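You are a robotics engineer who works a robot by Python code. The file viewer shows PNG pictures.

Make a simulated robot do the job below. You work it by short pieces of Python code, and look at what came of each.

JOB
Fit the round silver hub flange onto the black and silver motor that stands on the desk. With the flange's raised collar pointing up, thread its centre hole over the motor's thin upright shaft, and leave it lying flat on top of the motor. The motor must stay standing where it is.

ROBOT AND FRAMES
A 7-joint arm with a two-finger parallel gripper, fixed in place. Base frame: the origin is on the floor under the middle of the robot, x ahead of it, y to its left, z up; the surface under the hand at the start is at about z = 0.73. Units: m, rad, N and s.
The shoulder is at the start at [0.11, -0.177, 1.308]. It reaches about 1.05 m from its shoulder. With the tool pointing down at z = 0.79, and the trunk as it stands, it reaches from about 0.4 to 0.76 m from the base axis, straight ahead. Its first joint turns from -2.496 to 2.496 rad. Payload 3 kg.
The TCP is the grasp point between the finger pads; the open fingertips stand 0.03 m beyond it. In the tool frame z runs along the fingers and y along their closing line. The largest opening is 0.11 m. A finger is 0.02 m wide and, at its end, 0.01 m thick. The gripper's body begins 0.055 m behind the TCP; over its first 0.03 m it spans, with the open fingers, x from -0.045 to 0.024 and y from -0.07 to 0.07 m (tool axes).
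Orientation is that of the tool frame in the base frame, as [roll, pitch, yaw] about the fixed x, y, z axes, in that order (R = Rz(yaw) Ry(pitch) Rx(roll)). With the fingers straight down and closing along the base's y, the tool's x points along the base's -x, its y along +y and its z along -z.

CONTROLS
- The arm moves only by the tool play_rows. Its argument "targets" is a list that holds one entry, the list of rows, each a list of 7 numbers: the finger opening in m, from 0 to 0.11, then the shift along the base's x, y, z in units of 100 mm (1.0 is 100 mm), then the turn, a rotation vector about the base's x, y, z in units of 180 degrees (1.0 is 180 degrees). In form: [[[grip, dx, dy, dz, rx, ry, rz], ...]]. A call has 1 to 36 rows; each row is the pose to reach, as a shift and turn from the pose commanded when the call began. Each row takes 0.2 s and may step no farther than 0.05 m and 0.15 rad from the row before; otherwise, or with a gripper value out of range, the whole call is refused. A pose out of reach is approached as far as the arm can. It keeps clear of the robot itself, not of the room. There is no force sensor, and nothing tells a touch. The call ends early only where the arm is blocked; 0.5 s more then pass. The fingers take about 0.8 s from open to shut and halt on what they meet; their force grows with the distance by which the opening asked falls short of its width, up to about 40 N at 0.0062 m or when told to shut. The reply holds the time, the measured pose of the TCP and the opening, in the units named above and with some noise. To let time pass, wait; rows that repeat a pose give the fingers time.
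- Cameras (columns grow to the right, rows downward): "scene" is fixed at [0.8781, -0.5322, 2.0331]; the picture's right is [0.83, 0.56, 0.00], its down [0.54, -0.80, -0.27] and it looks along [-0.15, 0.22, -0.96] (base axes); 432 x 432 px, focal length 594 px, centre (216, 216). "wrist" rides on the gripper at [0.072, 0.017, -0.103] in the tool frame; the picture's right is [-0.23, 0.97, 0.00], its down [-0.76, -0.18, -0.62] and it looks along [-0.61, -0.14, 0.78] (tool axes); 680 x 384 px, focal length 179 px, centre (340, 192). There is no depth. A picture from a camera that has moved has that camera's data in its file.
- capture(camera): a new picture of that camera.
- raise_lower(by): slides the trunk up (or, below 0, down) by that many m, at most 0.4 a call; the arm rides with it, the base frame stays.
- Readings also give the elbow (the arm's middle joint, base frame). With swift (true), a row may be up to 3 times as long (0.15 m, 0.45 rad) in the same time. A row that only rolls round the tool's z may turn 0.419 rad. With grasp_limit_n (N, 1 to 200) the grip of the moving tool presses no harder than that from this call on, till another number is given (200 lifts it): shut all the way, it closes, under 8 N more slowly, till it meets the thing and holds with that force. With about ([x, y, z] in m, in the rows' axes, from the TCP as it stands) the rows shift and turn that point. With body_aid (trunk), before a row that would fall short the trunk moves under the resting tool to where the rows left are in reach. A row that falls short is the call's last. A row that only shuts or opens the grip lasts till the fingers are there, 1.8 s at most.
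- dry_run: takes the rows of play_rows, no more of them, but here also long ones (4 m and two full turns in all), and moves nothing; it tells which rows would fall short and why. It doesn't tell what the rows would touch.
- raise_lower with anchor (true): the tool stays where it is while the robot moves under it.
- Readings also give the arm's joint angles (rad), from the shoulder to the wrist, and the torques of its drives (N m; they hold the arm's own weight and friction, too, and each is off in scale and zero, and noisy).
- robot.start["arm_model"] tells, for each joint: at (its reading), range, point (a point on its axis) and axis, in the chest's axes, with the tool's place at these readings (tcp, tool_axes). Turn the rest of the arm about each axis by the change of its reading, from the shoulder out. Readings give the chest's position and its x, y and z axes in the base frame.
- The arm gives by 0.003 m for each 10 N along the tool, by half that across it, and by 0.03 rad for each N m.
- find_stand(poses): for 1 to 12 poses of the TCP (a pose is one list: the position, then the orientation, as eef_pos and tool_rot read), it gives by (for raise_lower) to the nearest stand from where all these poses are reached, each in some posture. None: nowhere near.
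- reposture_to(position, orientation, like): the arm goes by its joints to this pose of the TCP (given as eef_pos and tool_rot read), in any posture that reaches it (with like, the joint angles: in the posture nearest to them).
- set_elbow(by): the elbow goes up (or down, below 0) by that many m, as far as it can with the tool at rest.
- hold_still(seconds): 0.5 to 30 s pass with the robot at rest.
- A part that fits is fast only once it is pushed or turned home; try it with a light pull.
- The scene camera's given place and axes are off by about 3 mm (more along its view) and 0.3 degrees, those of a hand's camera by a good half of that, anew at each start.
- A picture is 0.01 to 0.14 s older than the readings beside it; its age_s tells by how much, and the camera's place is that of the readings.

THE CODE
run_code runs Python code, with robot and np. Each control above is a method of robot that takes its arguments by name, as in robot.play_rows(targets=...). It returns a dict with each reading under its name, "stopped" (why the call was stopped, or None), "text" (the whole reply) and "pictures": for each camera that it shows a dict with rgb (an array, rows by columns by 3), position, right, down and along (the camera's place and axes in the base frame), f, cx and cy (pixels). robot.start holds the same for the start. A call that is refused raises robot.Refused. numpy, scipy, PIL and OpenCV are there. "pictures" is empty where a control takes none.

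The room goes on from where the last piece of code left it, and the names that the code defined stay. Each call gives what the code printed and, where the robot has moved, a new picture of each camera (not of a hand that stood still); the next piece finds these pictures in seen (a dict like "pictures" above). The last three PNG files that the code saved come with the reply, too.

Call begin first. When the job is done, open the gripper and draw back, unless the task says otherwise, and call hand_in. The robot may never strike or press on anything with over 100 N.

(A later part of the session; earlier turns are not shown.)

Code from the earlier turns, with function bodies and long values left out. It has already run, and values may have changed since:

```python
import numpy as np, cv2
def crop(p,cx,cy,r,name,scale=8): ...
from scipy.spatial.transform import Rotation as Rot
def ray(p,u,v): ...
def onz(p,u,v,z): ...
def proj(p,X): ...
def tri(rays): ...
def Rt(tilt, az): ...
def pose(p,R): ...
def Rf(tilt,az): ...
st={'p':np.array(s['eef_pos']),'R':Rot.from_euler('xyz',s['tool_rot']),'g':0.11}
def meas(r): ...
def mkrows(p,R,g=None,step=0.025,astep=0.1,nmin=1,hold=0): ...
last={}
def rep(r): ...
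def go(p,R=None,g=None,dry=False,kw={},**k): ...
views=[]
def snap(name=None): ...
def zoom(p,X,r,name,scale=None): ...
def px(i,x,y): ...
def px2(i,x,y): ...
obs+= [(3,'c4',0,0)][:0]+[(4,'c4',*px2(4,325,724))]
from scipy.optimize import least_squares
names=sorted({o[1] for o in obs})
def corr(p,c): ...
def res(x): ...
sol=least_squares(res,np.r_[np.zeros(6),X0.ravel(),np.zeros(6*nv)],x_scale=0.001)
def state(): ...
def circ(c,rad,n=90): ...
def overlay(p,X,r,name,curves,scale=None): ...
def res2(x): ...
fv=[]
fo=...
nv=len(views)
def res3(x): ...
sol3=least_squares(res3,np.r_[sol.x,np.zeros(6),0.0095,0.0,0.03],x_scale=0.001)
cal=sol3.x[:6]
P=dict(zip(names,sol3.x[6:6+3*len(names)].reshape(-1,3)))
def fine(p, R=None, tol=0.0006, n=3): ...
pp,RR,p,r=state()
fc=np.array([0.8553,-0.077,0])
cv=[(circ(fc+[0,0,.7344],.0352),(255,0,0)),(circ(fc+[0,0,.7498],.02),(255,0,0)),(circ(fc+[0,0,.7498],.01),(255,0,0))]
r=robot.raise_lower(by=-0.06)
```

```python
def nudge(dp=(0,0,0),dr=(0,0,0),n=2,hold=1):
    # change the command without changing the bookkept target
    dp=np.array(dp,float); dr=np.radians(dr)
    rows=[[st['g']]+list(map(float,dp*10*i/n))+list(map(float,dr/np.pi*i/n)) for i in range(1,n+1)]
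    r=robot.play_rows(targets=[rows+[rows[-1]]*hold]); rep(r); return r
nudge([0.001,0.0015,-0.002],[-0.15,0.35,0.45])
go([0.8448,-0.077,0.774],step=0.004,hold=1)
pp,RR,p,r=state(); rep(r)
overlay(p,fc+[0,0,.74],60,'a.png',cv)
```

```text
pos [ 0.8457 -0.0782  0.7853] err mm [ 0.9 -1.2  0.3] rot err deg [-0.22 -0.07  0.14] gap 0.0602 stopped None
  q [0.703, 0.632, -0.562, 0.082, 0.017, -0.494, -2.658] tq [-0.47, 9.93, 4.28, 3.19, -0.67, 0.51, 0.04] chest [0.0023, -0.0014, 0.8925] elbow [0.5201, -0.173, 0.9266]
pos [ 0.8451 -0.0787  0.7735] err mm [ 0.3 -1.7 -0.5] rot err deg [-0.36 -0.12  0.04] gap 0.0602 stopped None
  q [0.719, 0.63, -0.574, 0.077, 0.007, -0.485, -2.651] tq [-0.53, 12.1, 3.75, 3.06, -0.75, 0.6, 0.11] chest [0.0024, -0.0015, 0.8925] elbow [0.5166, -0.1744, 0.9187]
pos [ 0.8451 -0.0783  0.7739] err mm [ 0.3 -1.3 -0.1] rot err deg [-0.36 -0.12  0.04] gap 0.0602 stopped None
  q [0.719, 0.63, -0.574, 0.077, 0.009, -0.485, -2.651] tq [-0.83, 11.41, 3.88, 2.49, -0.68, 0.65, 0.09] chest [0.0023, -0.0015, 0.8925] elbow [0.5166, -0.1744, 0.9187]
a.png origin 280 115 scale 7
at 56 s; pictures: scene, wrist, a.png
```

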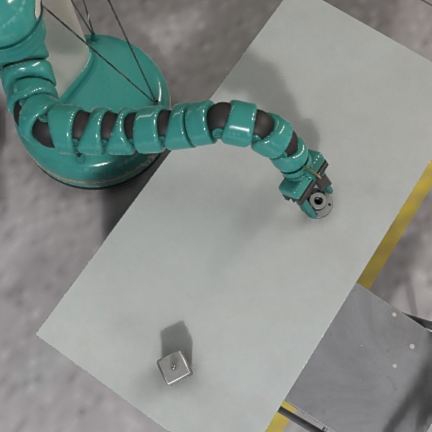

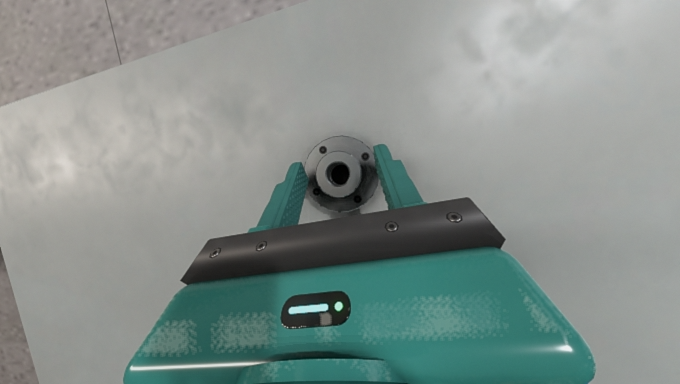

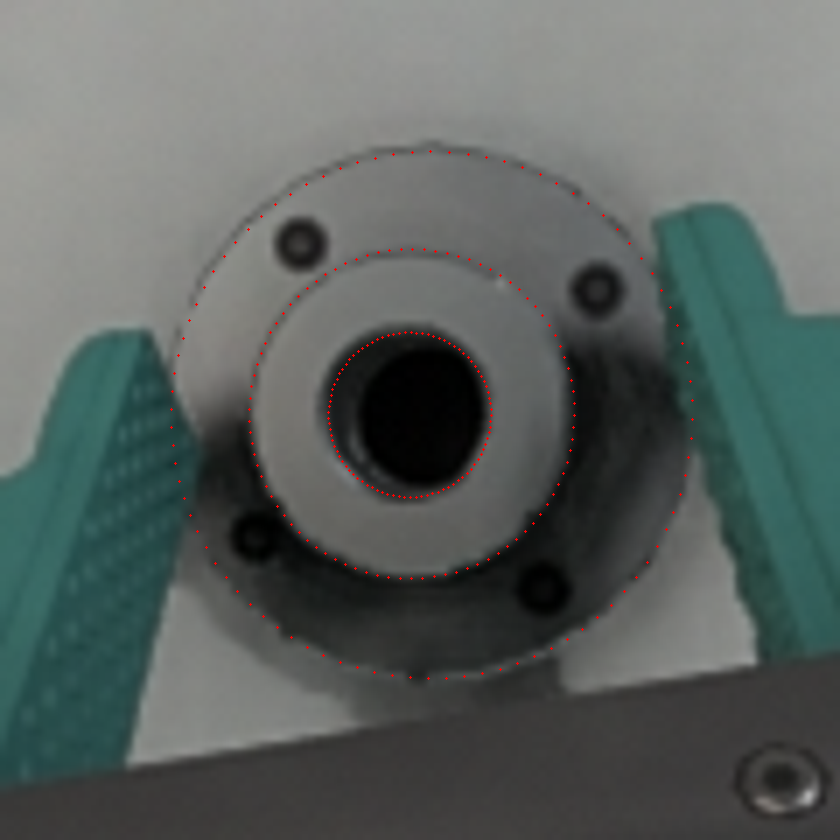

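```python
nudge([0,0.0013,0],[0.2,0,0],n=1,hold=0)
go([0.8448,-0.077,0.767],step=0.003,hold=1)
pp0,RR0,p0,r=state(); rep(r)
go(st['p'],g=0.0,hold=3,kw={'grasp_limit_n':35})
pp,RR,p,r=state(); rep(r)
overlay(p0,fc+[0,0,.74],60,'a.png',cv)
overlay(p,fc+[0,0,.74],60,'b.png',cv)
```

```text
pos [ 0.8438 -0.077   0.7744] err mm [-1.   0.   0.4] rot err deg [0.17 0.16 0.12] gap 0.0602 stopped None
  q [0.712, 0.628, -0.569, 0.079, 0.012, -0.487, -2.651] tq [-0.41, 12.8, 3.6, 1.19, -0.62, 0.89, 0.03] chest [0.0024, -0.0014, 0.8925] elbow [0.5208, -0.1742, 0.9141]
pos [ 0.8444 -0.0774  0.7679] err mm [-0.4 -0.4  0.9] rot err deg [0.03 0.11 0.08] gap 0.06 stopped None
  q [0.721, 0.627, -0.576, 0.075, 0.007, -0.482, -2.649] tq [0.38, 7.99, 3.41, -2.9, -0.6, -1.22, 0.08] chest [0.0021, -0.0014, 0.8926] elbow [0.5185, -0.1745, 0.914]
pos [ 0.8444 -0.0774  0.7678] err mm [-0.4 -0.4  0.8] rot err deg [-0.07  0.11  0.01] gap 0.06 stopped None
  q [0.721, 0.627, -0.576, 0.075, 0.007, -0.482, -2.649] tq [-0.28, 8.09, 4.21, -2.93, -0.62, -1.05, 0.13] chest [0.0021, -0.0013, 0.8926] elbow [0.5185, -0.1745, 0.914]
pos [ 0.8442 -0.0778  0.7678] err mm [-0.6 -0.8  0.8] rot err deg [ 0.03 -0.07  0.02] gap 0.0386 stopped None
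  q [0.726, 0.627, -0.579, 0.075, 0.003, -0.482, -2.644] tq [-0.51, 7.75, 3.77, -2.85, -0.36, -1.32, -0.05] chest [0.002, -0.0014, 0.8925] elbow [0.5178, -0.1741, 0.9129]
pos [ 0.8441 -0.0778  0.7678] err mm [-0.7 -0.8  0.8] rot err deg [ 0.03 -0.07  0.02] gap 0.0386 stopped None
  q [0.726, 0.627, -0.579, 0.075, 0.003, -0.482, -2.646] tq [-0.46, 7.33, 3.18, -3.74, -0.53, -1.14, 0.08] chest [0.002, -0.0014, 0.8925] elbow [0.5178, -0.1741, 0.9129]
a.png origin 281 114 scale 7
b.png origin 282 112 scale 7
at 61 s; pictures: scene, wrist, a.png, b.png
```

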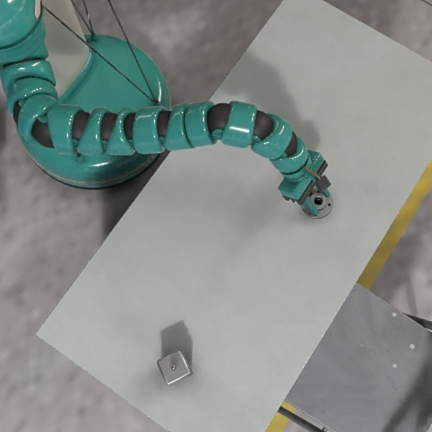

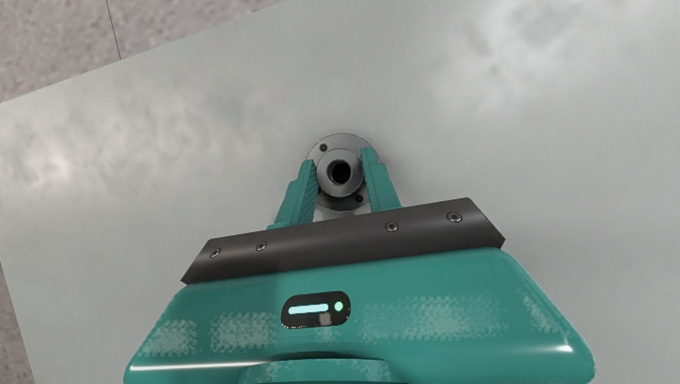

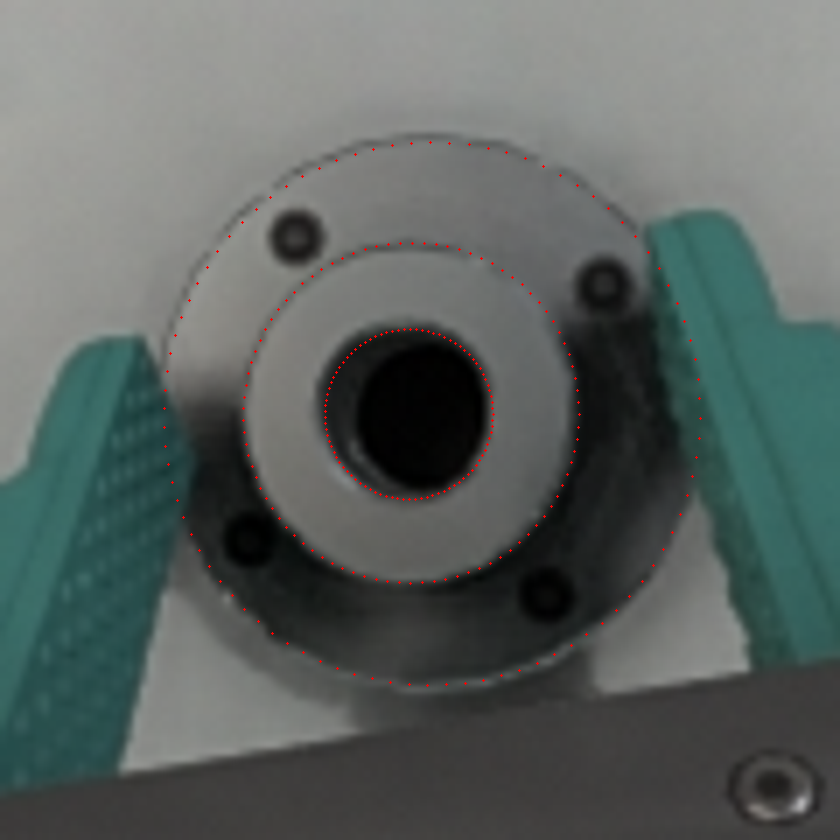

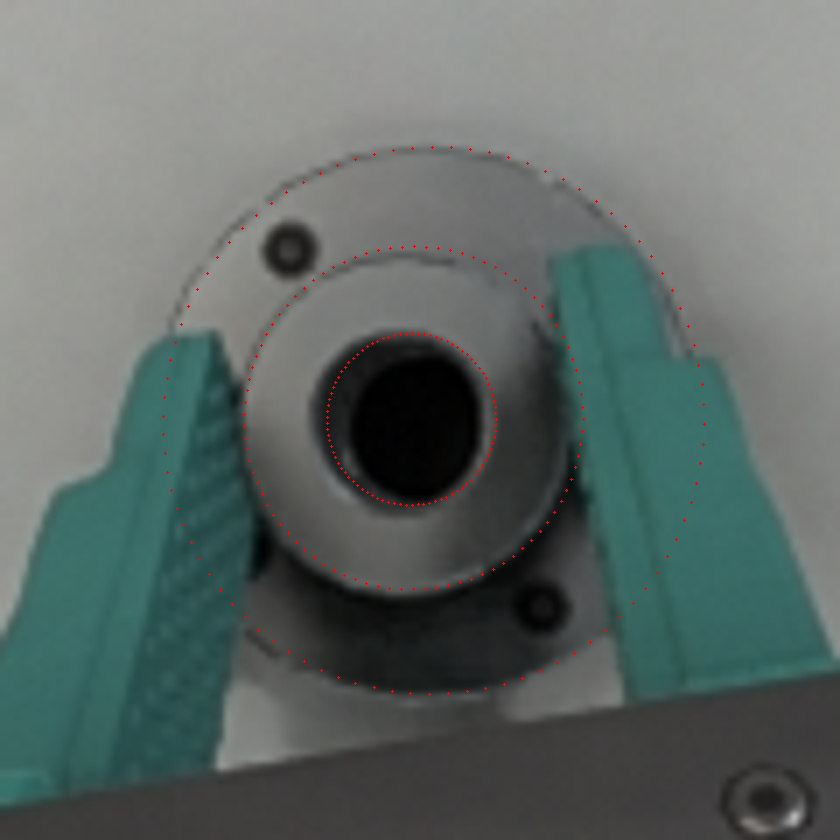

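```python
grasp=(pp.copy(),RR)
go([0.8448,-0.077,0.775],step=0.002,hold=1)
go([0.8448,-0.077,0.89],step=0.015,hold=1)
pp,RR,p,r=state(); rep(r)
# flange model in the tool frame
def held(z,rad,c=fc):
    return pp+RR.apply(grasp[1].inv().apply(circ(c+[0,0,z],rad)-grasp[0]))
cvh=[(held(.7344,.0352),(255,0,0)),(held(.7498,.02),(255,0,0)),(held(.7498,.01),(255,0,0)),(held(.7262,.01),(0,255,0))]
overlay(p,held(.74,0)[0],45,'a.png',cvh)
```

```text
pos [ 0.8435 -0.0771  0.7755] err mm [-1.3 -0.1  0.5] rot err deg [ 0.07 -0.01  0.05] gap 0.0386 stopped None
  q [0.719, 0.628, -0.572, 0.079, 0.012, -0.487, -2.649] tq [-1.18, 15.92, 4.75, 9.3, -0.89, 2.12, 0.03] chest [0.0026, -0.0015, 0.8925] elbow [0.5195, -0.1758, 0.9175]
pos [ 0.8446 -0.0762  0.8896] err mm [-0.2  0.8 -0.4] rot err deg [ 0.07 -0.01  0.05] gap 0.0386 stopped None
  q [0.456, 0.66, -0.384, 0.112, 0.077, -0.576, -2.751] tq [0.06, 20.35, 4.91, 7.28, -0.79, 2.36, 0.02] chest [0.0027, -0.0014, 0.8925] elbow [0.5305, -0.1589, 0.9854]
pos [ 0.8445 -0.0767  0.8898] err mm [-0.3  0.3 -0.2] rot err deg [ 0.07 -0.01  0.05] gap 0.0386 stopped None
  q [0.456, 0.66, -0.384, 0.112, 0.077, -0.576, -2.751] tq [-0.49, 19.97, 4.71, 7.36, -0.8, 2.29, 0.06] chest [0.0027, -0.0014, 0.8925] elbow [0.5317, -0.1588, 0.9896]
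a.png origin 295 128 scale 10
at 65 s; pictures: scene, wrist, a.png
```

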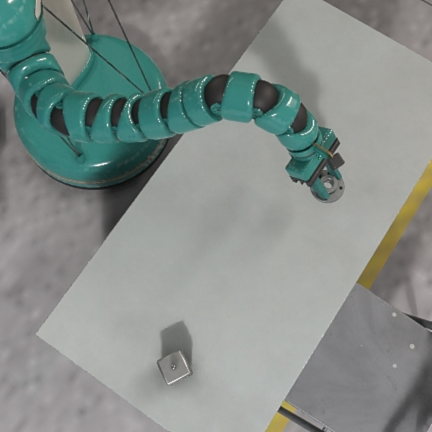

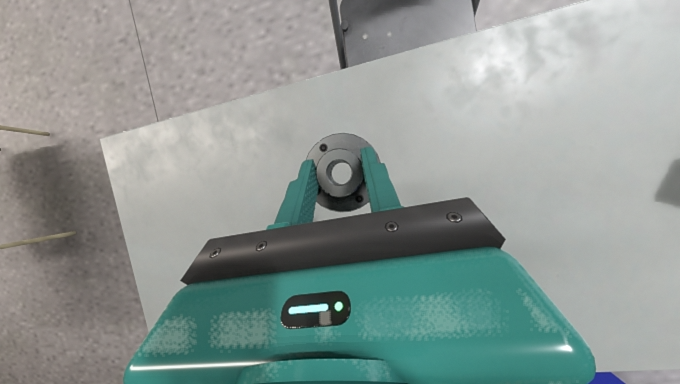

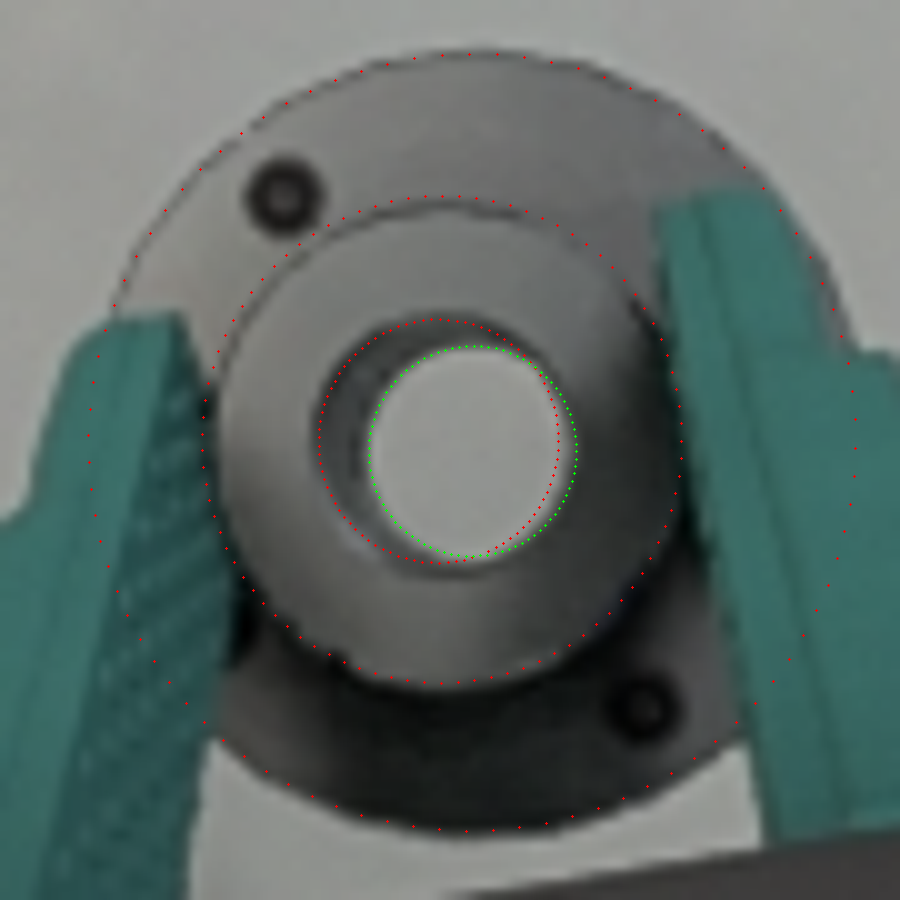

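```python
r=robot.raise_lower(by=0.04); st['p']=st['p']+[0,0,0.04]; rep(r)
off=np.array([0.8553,-0.077,0.7262])-grasp[0]
offT=grasp[1].inv().apply(off); print('bore bottom in tool',offT)
Rp=Rot.from_euler('z',-45,degrees=True)*Rf(35,0)
mt=np.array([0.7966,-0.5583,0.8033])
tp=mt-Rp.apply(offT); print('place TCP',tp)
go([0.85,-0.30,0.92],Rf(35,-22),dry=True)
go([0.85,-0.30,0.92],Rf(35,-22),step=0.02)
go([tp[0],tp[1],0.905],Rp,dry=True)
```

```text
pos [ 0.847  -0.0766  0.9289] err mm [ 2.2  0.4 -1.1] rot err deg [0.07 0.11 0.05] gap 0.0386 stopped None
  q [0.401, 0.634, -0.36, 0.14, 0.014, -0.6, -2.78] tq [-1.15, 20.89, 3.44, 7.18, -0.74, 2.2, 0.06] chest [0.0035, -0.0015, 0.9336] elbow [0.5341, -0.1536, 1.013]
bore bottom in tool [-0.01473223 -0.00077601  0.04048456]
place TCP [ 0.78816488 -0.55096232  0.84491307]
every row is in reach
pos [ 0.8496 -0.2995  0.9189] err mm [-0.4  0.5 -1.1] rot err deg [ 0.18 -0.14  0.32] gap 0.0393 stopped None
  q [0.571, 0.604, -0.302, 0.164, -0.115, -0.62, -2.765] tq [-0.62, 21.1, 1.91, 12.6, -0.81, 2.14, 0.0] chest [0.0024, -0.0018, 0.9315] elbow [0.5363, -0.2616, 0.9962]
every row is in reach
at 69 s; pictures: scene, wrist
```

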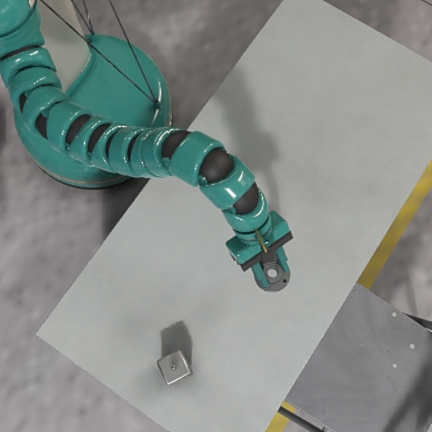

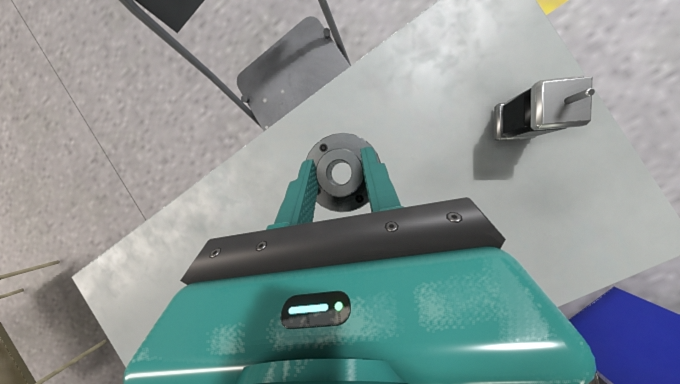

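```python
go([tp[0],tp[1],0.905],Rp,step=0.02,hold=1)
go([tp[0],tp[1],0.879],Rp,step=0.008,hold=1)
def look(name='a.png'):
    global pp,RR,p,r
    pp,RR,p,r=state(); rep(r)
    cvh=[(held(.7344,.0352),(255,0,0)),(held(.7498,.02),(255,0,0)),(held(.7262,.01),(0,255,0)),(circ([mt[0],mt[1],0.8254],0.0036,24),(0,128,255))]
    overlay(p,held(.74,0)[0],45,name,cvh)
    b=held(.7262,0)[0]; print('bore bottom',b.round(4),'to shaft mm',((b-mt)*1000).round(1))
look()
```

```text
pos [ 0.7894 -0.5495  0.9053] err mm [1.2 1.5 0.3] rot err deg [-0.1   0.01  0.2 ] gap 0.0388 stopped None
  q [0.726, 0.597, -0.197, 0.14, -0.185, -0.59, -2.763] tq [-0.86, 25.35, 1.07, 7.73, -0.73, 2.31, 0.07] chest [0.0031, -0.0018, 0.9412] elbow [0.5097, -0.3861, 0.9925]
pos [ 0.7886 -0.5505  0.8779] err mm [ 0.4  0.5 -1.1] rot err deg [-0.1   0.01  0.2 ] gap 0.039 stopped None
  q [0.745, 0.565, -0.216, 0.166, -0.225, -0.595, -2.772] tq [-0.69, 25.81, 0.59, 7.99, -0.78, 2.29, 0.07] chest [0.0031, -0.0018, 0.9412] elbow [0.5148, -0.3879, 0.9648]
pos [ 0.7886 -0.5503  0.8779] err mm [ 0.4  0.7 -1.1] rot err deg [-0.1   0.01  0.2 ] gap 0.039 stopped None
  q [0.745, 0.565, -0.216, 0.166, -0.223, -0.595, -2.772] tq [-0.65, 25.0, 0.5, 7.01, -0.78, 2.19, 0.06] chest [0.0031, -0.0018, 0.9412] elbow [0.5148, -0.3879, 0.9648]
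a.png origin 295 128 scale 10
bore bottom [ 0.7971 -0.5577  0.8363] to shaft mm [ 0.5  0.6 33. ]
at 74 s; pictures: scene, wrist, a.png
```

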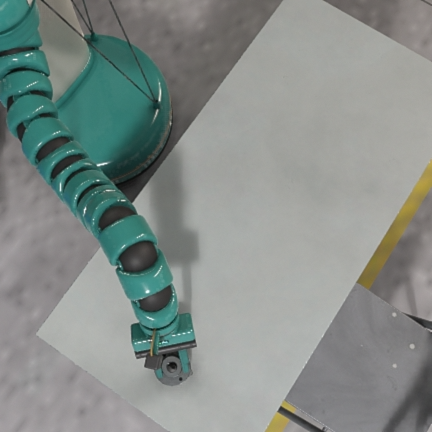

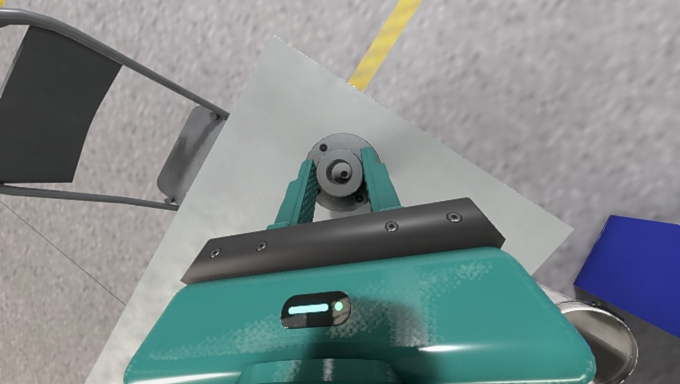

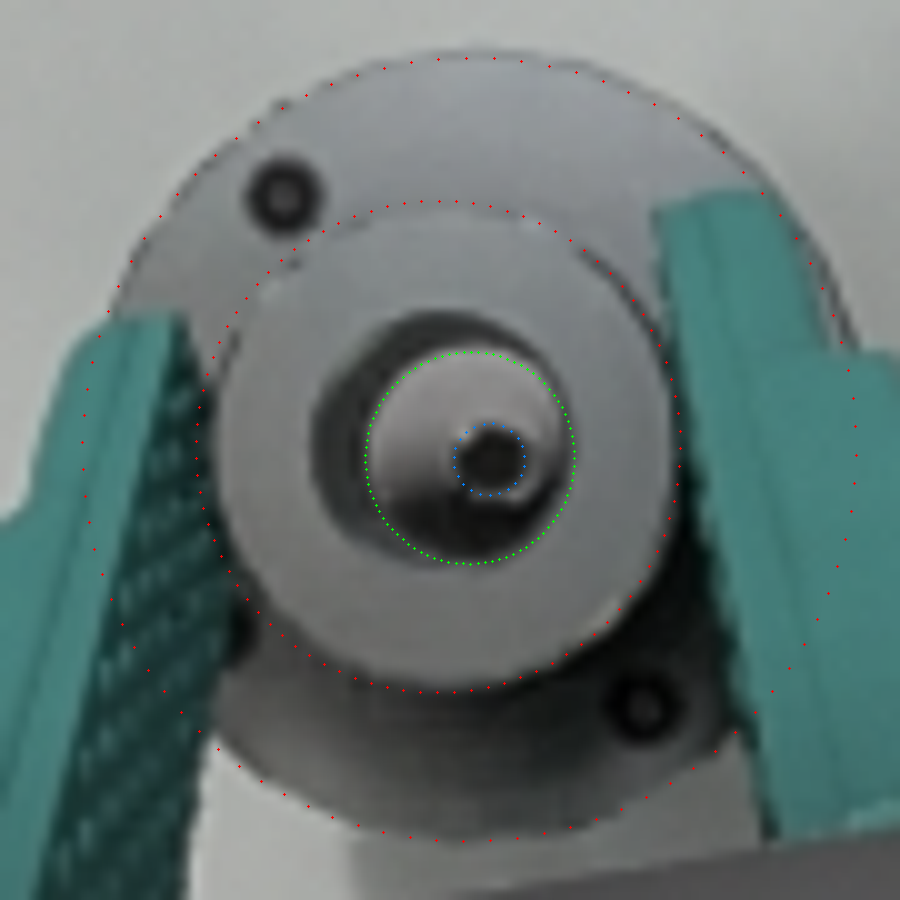

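```python
go([tp[0]-0.0004,tp[1]-0.0006,0.864],Rp,step=0.003,hold=1)
look('a.png')
tq=r['joint torques']
if tq[5]>1.6:
    go([tp[0]-0.0004,tp[1]-0.0006,0.854],Rp,step=0.002,hold=1)
    look('b.png')
```

```text
pos [ 0.7888 -0.5499  0.8639] err mm [ 1.   1.7 -0.1] rot err deg [-0.07 -0.03  0.23] gap 0.039 stopped None
  q [0.84, 0.543, -0.286, 0.169, -0.267, -0.581, -2.74] tq [-0.87, 24.31, 0.15, 7.41, -0.88, 2.27, 0.1] chest [0.0024, -0.0028, 0.9623] elbow [0.5071, -0.3909, 0.9606]
pos [ 0.7888 -0.5499  0.8638] err mm [ 1.   1.7 -0.2] rot err deg [-0.1   0.01  0.2 ] gap 0.039 stopped None
  q [0.84, 0.543, -0.286, 0.169, -0.267, -0.581, -2.74] tq [-0.7, 24.65, 0.15, 7.66, -0.84, 2.27, 0.08] chest [0.0024, -0.0028, 0.9623] elbow [0.5071, -0.3909, 0.9606]
a.png origin 295 128 scale 10
bore bottom [ 0.7973 -0.5573  0.8222] to shaft mm [ 0.7  1.  18.9]
pos [ 0.7875 -0.551   0.8541] err mm [-0.3  0.6  0.1] rot err deg [-0.11 -0.15  0.27] gap 0.039 stopped None
  q [0.846, 0.532, -0.295, 0.176, -0.286, -0.581, -2.744] tq [-0.29, 25.47, 0.27, 7.86, -0.89, 2.3, 0.04] chest [0.0024, -0.0028, 0.9623] elbow [0.5067, -0.3886, 0.9493]
pos [ 0.7874 -0.5512  0.8539] err mm [-0.4  0.4 -0.1] rot err deg [-0.1   0.01  0.14] gap 0.039 stopped None
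  q [0.846, 0.532, -0.295, 0.176, -0.286, -0.581, -2.744] tq [-0.76, 24.65, -0.11, 7.69, -0.85, 2.28, 0.05] chest [0.0024, -0.0028, 0.9623] elbow [0.5067, -0.3886, 0.9493]
b.png origin 297 127 scale 10
bore bottom [ 0.7958 -0.5586  0.8123] to shaft mm [-0.8 -0.3  9. ]
at 79 s; pictures: scene, wrist, a.png, b.png
```

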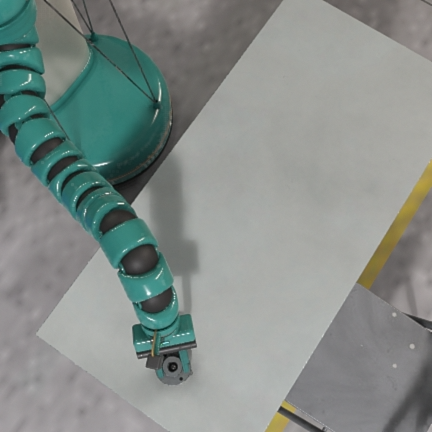

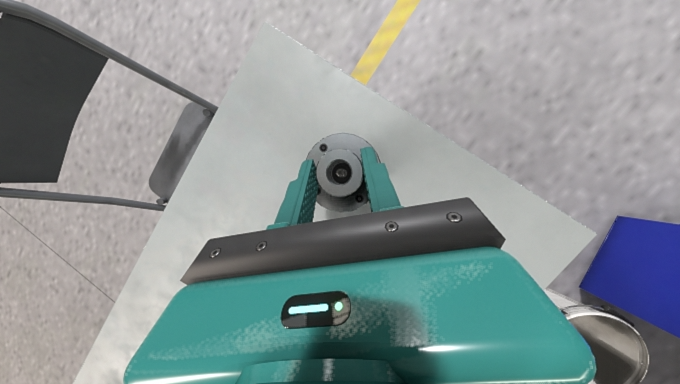

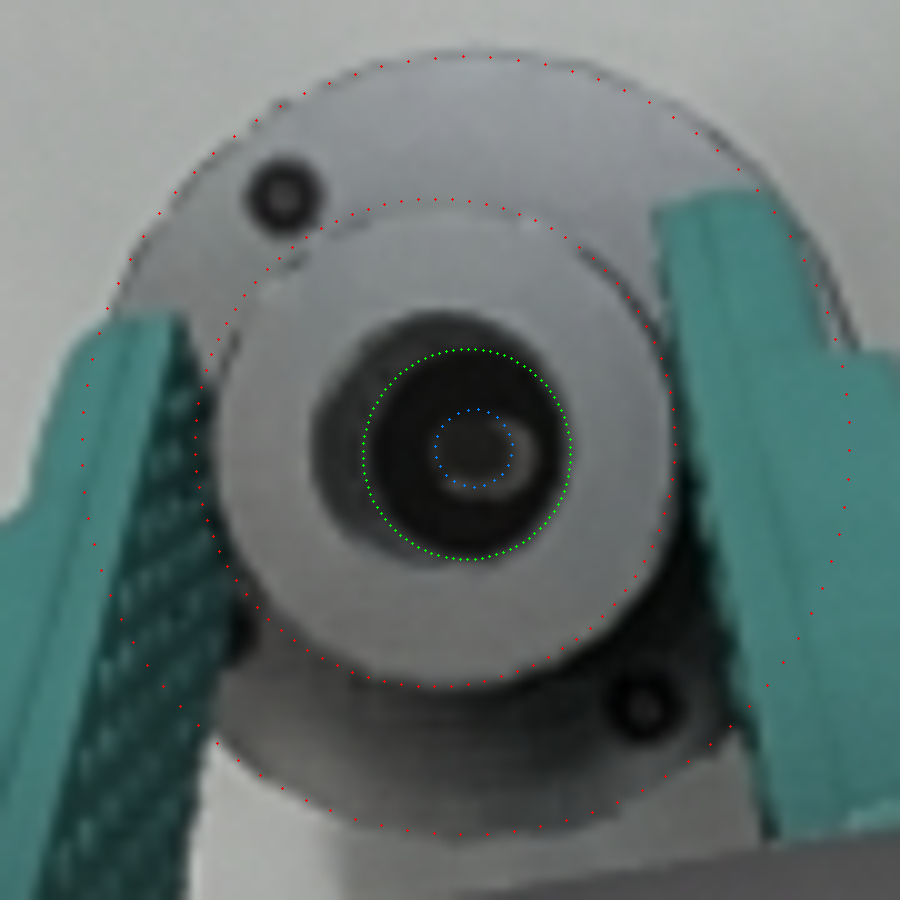

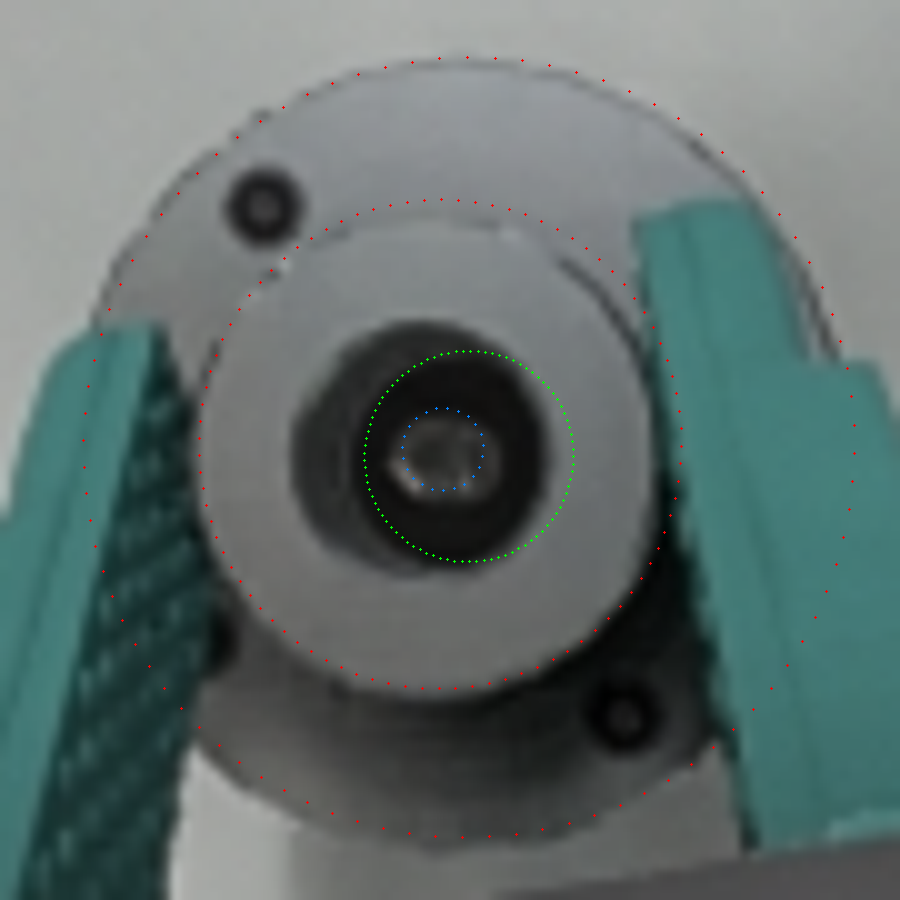

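```python
go([tp[0]-0.0002,tp[1]-0.0006,0.849],Rp,step=0.002,hold=1)
for i in range(9):
    if last['r']['joint torques'][5]<0.9: break
    go(st['p']+[0,0,-0.001],Rp,hold=1)
look('a.png')
```

```text
pos [ 0.7879 -0.5508  0.8488] err mm [-0.1  0.8 -0.2] rot err deg [-0.03 -0.07  0.21] gap 0.039 stopped None
  q [0.85, 0.529, -0.297, 0.178, -0.293, -0.579, -2.744] tq [-0.37, 25.43, -0.2, 7.9, -0.93, 2.32, 0.04] chest [0.0024, -0.0028, 0.9623] elbow [0.506, -0.3892, 0.9432]
pos [ 0.7892 -0.5525  0.848 ] err mm [ 1.2 -0.9  0. ] rot err deg [-0.1   0.01  0.14] gap 0.039 stopped None
  q [0.848, 0.529, -0.297, 0.176, -0.293, -0.578, -2.744] tq [-0.16, 25.68, -0.3, 8.3, -0.93, 2.38, 0.04] chest [0.0024, -0.0028, 0.9623] elbow [0.5092, -0.3893, 0.9455]
pos [ 0.7894 -0.5506  0.8463] err mm [ 1.4  1.  -0.7] rot err deg [-0.03 -0.07  0.21] gap 0.039 stopped None
  q [0.848, 0.527, -0.298, 0.178, -0.295, -0.578, -2.744] tq [-0.5, 25.67, -0.08, 8.21, -0.89, 2.36, 0.1] chest [0.0024, -0.0028, 0.9623] elbow [0.5076, -0.3901, 0.945]
pos [ 0.7893 -0.5508  0.8464] err mm [1.3 0.8 0.4] rot err deg [-0.1   0.01  0.14] gap 0.039 stopped None
  q [0.848, 0.527, -0.298, 0.178, -0.295, -0.578, -2.744] tq [-0.71, 24.57, -0.2, 7.77, -0.83, 2.27, 0.06] chest [0.0024, -0.0028, 0.9623] elbow [0.5076, -0.3901, 0.945]
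pos [ 0.7875 -0.5502  0.8453] err mm [-0.5  1.4  0.3] rot err deg [-0.03 -0.07  0.21] gap 0.039 stopped None
  q [0.85, 0.524, -0.3, 0.18, -0.302, -0.578, -2.744] tq [-0.13, 25.31, -0.23, 7.53, -0.84, 2.32, 0.04] chest [0.0024, -0.0028, 0.9623] elbow [0.5061, -0.3887, 0.941]
pos [ 0.7878 -0.5507  0.8452] err mm [-0.2  0.9  1.2] rot err deg [-0.03 -0.07  0.21] gap 0.039 stopped None
  q [0.85, 0.525, -0.298, 0.178, -0.3, -0.576, -2.744] tq [-0.85, 23.8, -0.42, 7.2, -0.72, 2.12, 0.08] chest [0.0024, -0.0028, 0.9623] elbow [0.5061, -0.3887, 0.941]
pos [ 0.7878 -0.5499  0.8452] err mm [-0.2  1.7  2.2] rot err deg [-0.03 -0.07  0.21] gap 0.039 stopped None
  q [0.85, 0.525, -0.3, 0.178, -0.3, -0.578, -2.742] tq [-0.75, 22.52, -0.57, 5.67, -0.69, 1.88, 0.04] chest [0.0023, -0.0028, 0.9623] elbow [0.5061, -0.3887, 0.941]
pos [ 0.7876 -0.55    0.8452] err mm [-0.4  1.6  3.2] rot err deg [-0.03 -0.07  0.21] gap 0.039 stopped None
  q [0.85, 0.524, -0.3, 0.178, -0.3, -0.578, -2.744] tq [0.23, 17.24, 1.12, 1.72, -0.81, 0.12, 0.05] chest [0.0021, -0.0025, 0.9623] elbow [0.5061, -0.3887, 0.941]
pos [ 0.7875 -0.55    0.8452] err mm [-0.5  1.6  3.2] rot err deg [-0.03 -0.07  0.21] gap 0.039 stopped None
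  q [0.85, 0.524, -0.3, 0.178, -0.3, -0.578, -2.744] tq [0.7, 15.61, 1.43, -0.62, -0.97, -0.37, 0.01] chest [0.0021, -0.0024, 0.9623] elbow [0.5065, -0.3865, 0.9439]
a.png origin 296 129 scale 10
bore bottom [ 0.796  -0.5573  0.8036] to shaft mm [-0.6  1.   0.3]
at 84 s; pictures: scene, wrist, a.png
```

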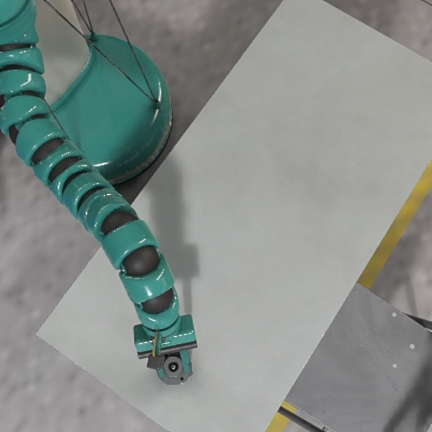

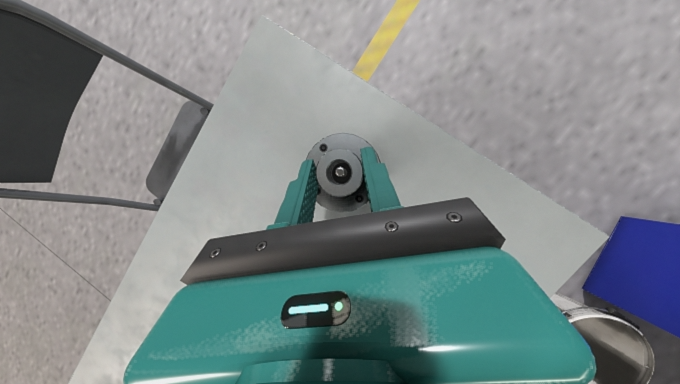

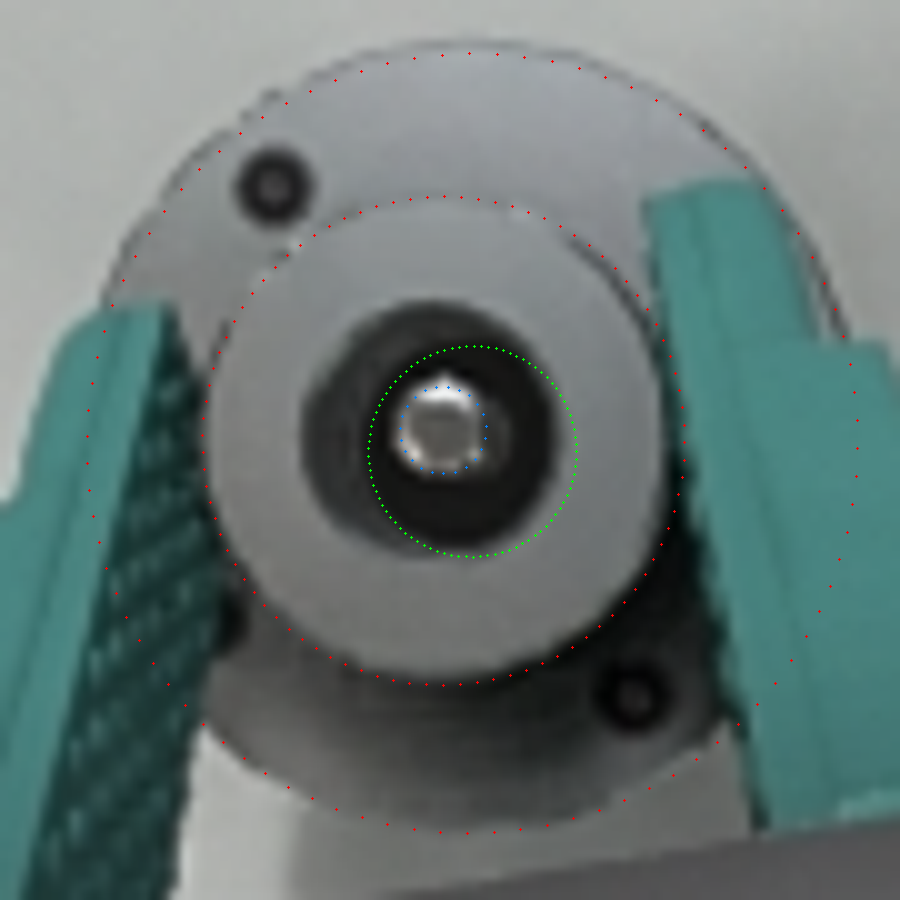

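```python
go(st['p']+[0,0,0.0015],Rp,hold=1)
go(st['p'],Rp,g=0.046,hold=2)
go(st['p']+[0,0,0.004],Rp,g=0.05,hold=1)
go(st['p'],Rp,g=0.085,hold=2)
go(st['p']+[0,0,0.06],Rp,step=0.01,hold=1)
pp,RR,p,r=state()
cvm=[(circ(mt+[0,0,.0082],.0352),(255,0,0)),(circ(mt+[0,0,.0236],.02),(255,0,0)),(circ([mt[0],mt[1],0.8254],0.0036,24),(0,128,255))]
overlay(p,mt+[0,0,.015],45,'a.png',cvm)
```

```text
pos [ 0.788  -0.5511  0.8438] err mm [0.  0.5 0.3] rot err deg [-0.03 -0.07  0.21] gap 0.039 stopped None
  q [0.852, 0.524, -0.3, 0.18, -0.3, -0.578, -2.744] tq [0.22, 20.33, -0.13, 2.81, -0.9, 1.34, 0.02] chest [0.0022, -0.0026, 0.9622] elbow [0.5065, -0.3865, 0.9439]
pos [ 0.7877 -0.551   0.845 ] err mm [-0.3  0.6  1.5] rot err deg [0.05 0.02 0.27] gap 0.0458 stopped None
  q [0.85, 0.525, -0.298, 0.176, -0.297, -0.578, -2.744] tq [-0.58, 17.98, -0.32, 2.31, -0.61, 0.69, 0.05] chest [0.0021, -0.0026, 0.9623] elbow [0.5045, -0.3893, 0.9398]
pos [ 0.7884 -0.5506  0.8485] err mm [0.4 1.  1. ] rot err deg [0.05 0.02 0.27] gap 0.0499 stopped None
  q [0.846, 0.531, -0.295, 0.173, -0.286, -0.578, -2.74] tq [-0.72, 18.09, -0.14, 2.28, -0.6, 0.69, 0.06] chest [0.0021, -0.0026, 0.9623] elbow [0.5025, -0.3887, 0.9452]
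pos [ 0.7881 -0.5506  0.8484] err mm [0.1 1.  0.9] rot err deg [0.06 0.17 0.14] gap 0.0849 stopped None
  q [0.848, 0.531, -0.295, 0.173, -0.286, -0.578, -2.74] tq [-0.92, 18.29, -0.19, 2.74, -0.57, 0.69, 0.08] chest [0.0021, -0.0026, 0.9623] elbow [0.5092, -0.3919, 0.9436]
pos [ 0.7879 -0.552   0.909 ] err mm [-0.1 -0.4  1.5] rot err deg [0.06 0.17 0.14] gap 0.0849 stopped None
  q [0.812, 0.597, -0.251, 0.129, -0.173, -0.576, -2.724] tq [-0.33, 17.68, 0.79, 2.33, -0.71, 0.65, 0.06] chest [0.0021, -0.0027, 0.9623] elbow [0.5057, -0.3929, 1.0111]
a.png origin 302 130 scale 10
at 90 s; pictures: scene, wrist, a.png
```

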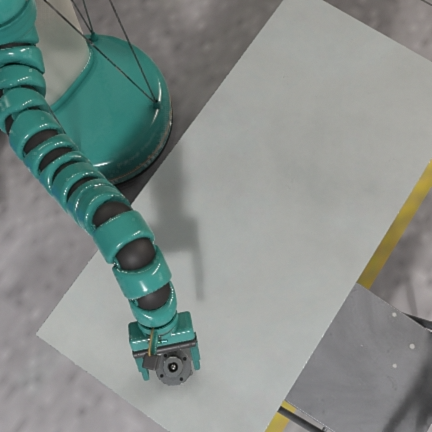

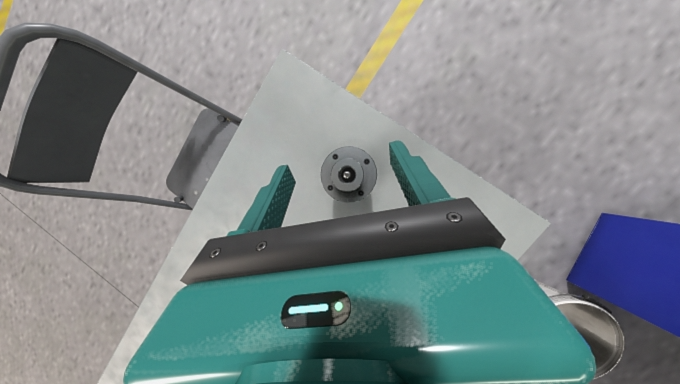

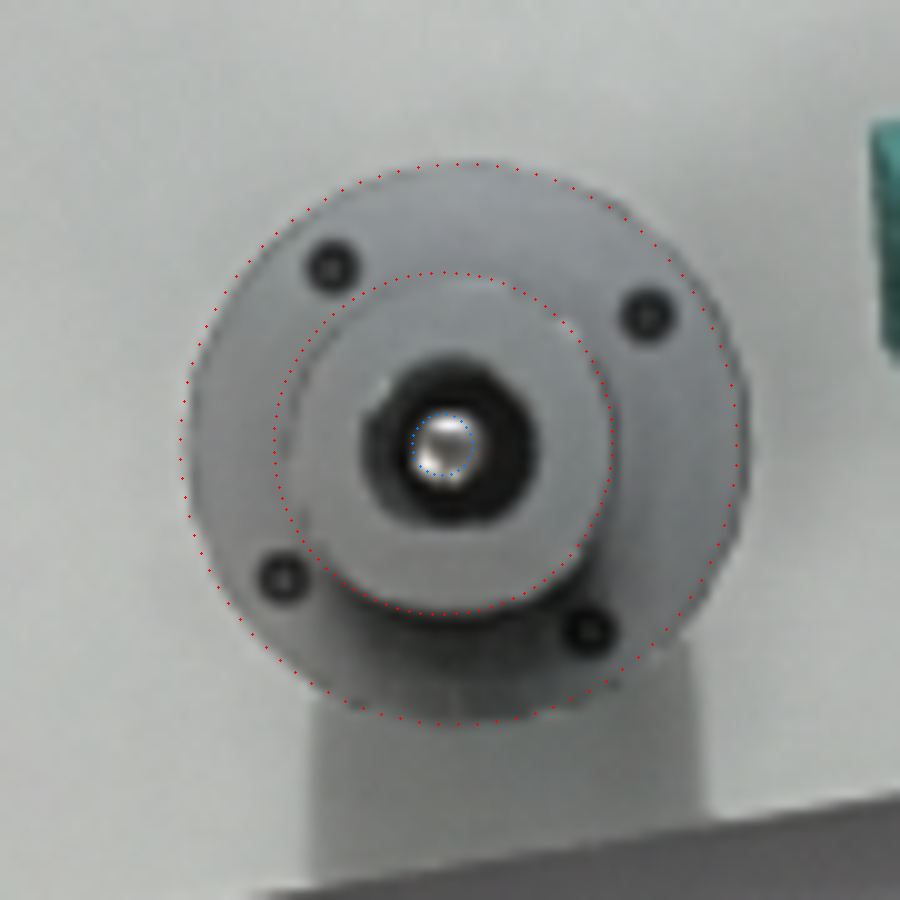

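```python
go([0.85,-0.30,0.92],Rf(35,-25),g=0.11,step=0.025,hold=1)
robot.hold_still(seconds=2)
pp,RR,p,r=state()
sq=np.concatenate([np.linspace(P[a],P[b],12) for a,b in (('c1','c2'),('c2','c3'),('c3','c4'),('c4','c1'))])
overlay(p,mt+[0,0,-0.01],75,'a.png',[])
overlay(p,mt+[0,0,-0.01],75,'b.png',cvm+[(circ(mt,.0352),(0,255,0)),(sq,(255,255,0))])
crop(robot.capture(camera='scene')['pictures']['scene'],175,360,40,'c.png',10)
```

```text
pos [ 0.8506 -0.2978  0.9182] err mm [ 0.6  2.2 -1.8] rot err deg [0.07 0.09 0.15] gap 0.11 stopped None
  q [0.672, 0.593, -0.384, 0.15, -0.168, -0.595, -2.667] tq [-0.51, 16.52, 1.51, 2.28, -0.76, 0.71, 0.03] chest [0.0025, -0.0025, 0.971] elbow [0.535, -0.2636, 1.0118]
a.png origin 478 18 scale 6
b.png origin 478 18 scale 6
at 96 s; pictures: scene, wrist, a.png, b.png, c.png
```

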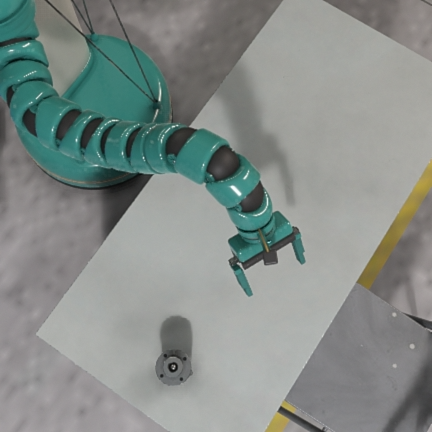

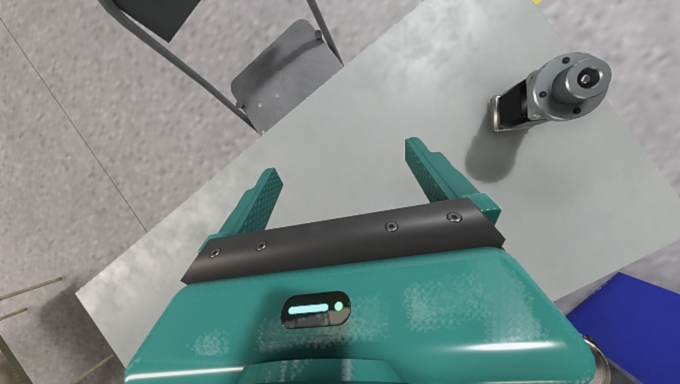

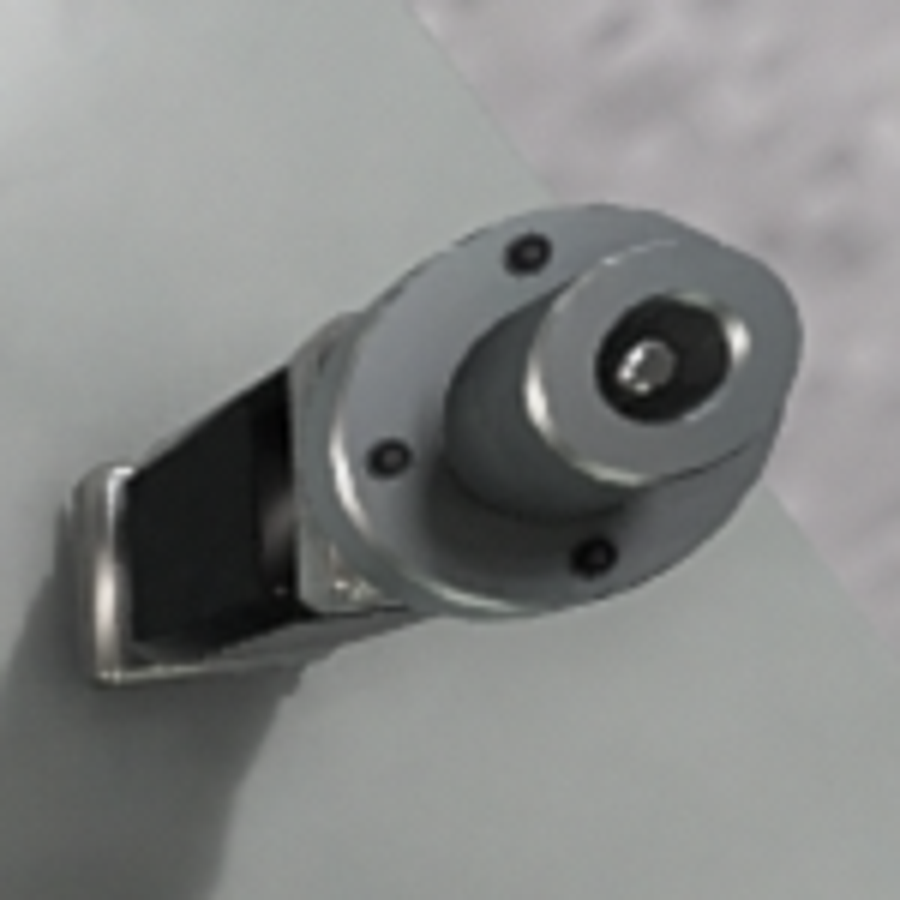

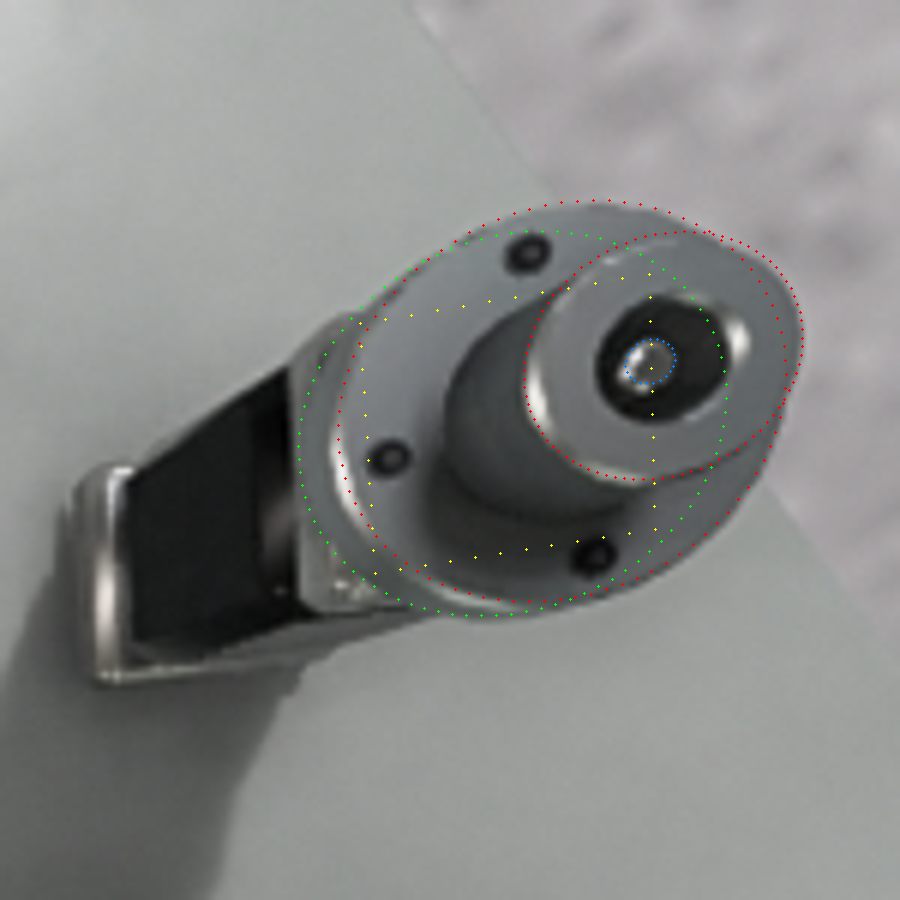

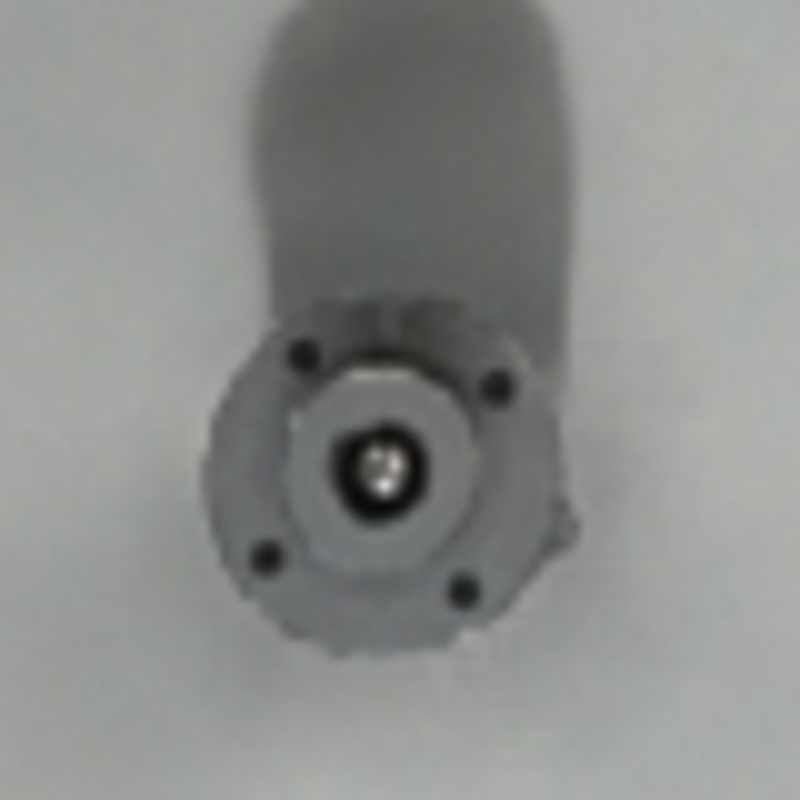

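Request:
hand_in()

```text
Handed in.
```

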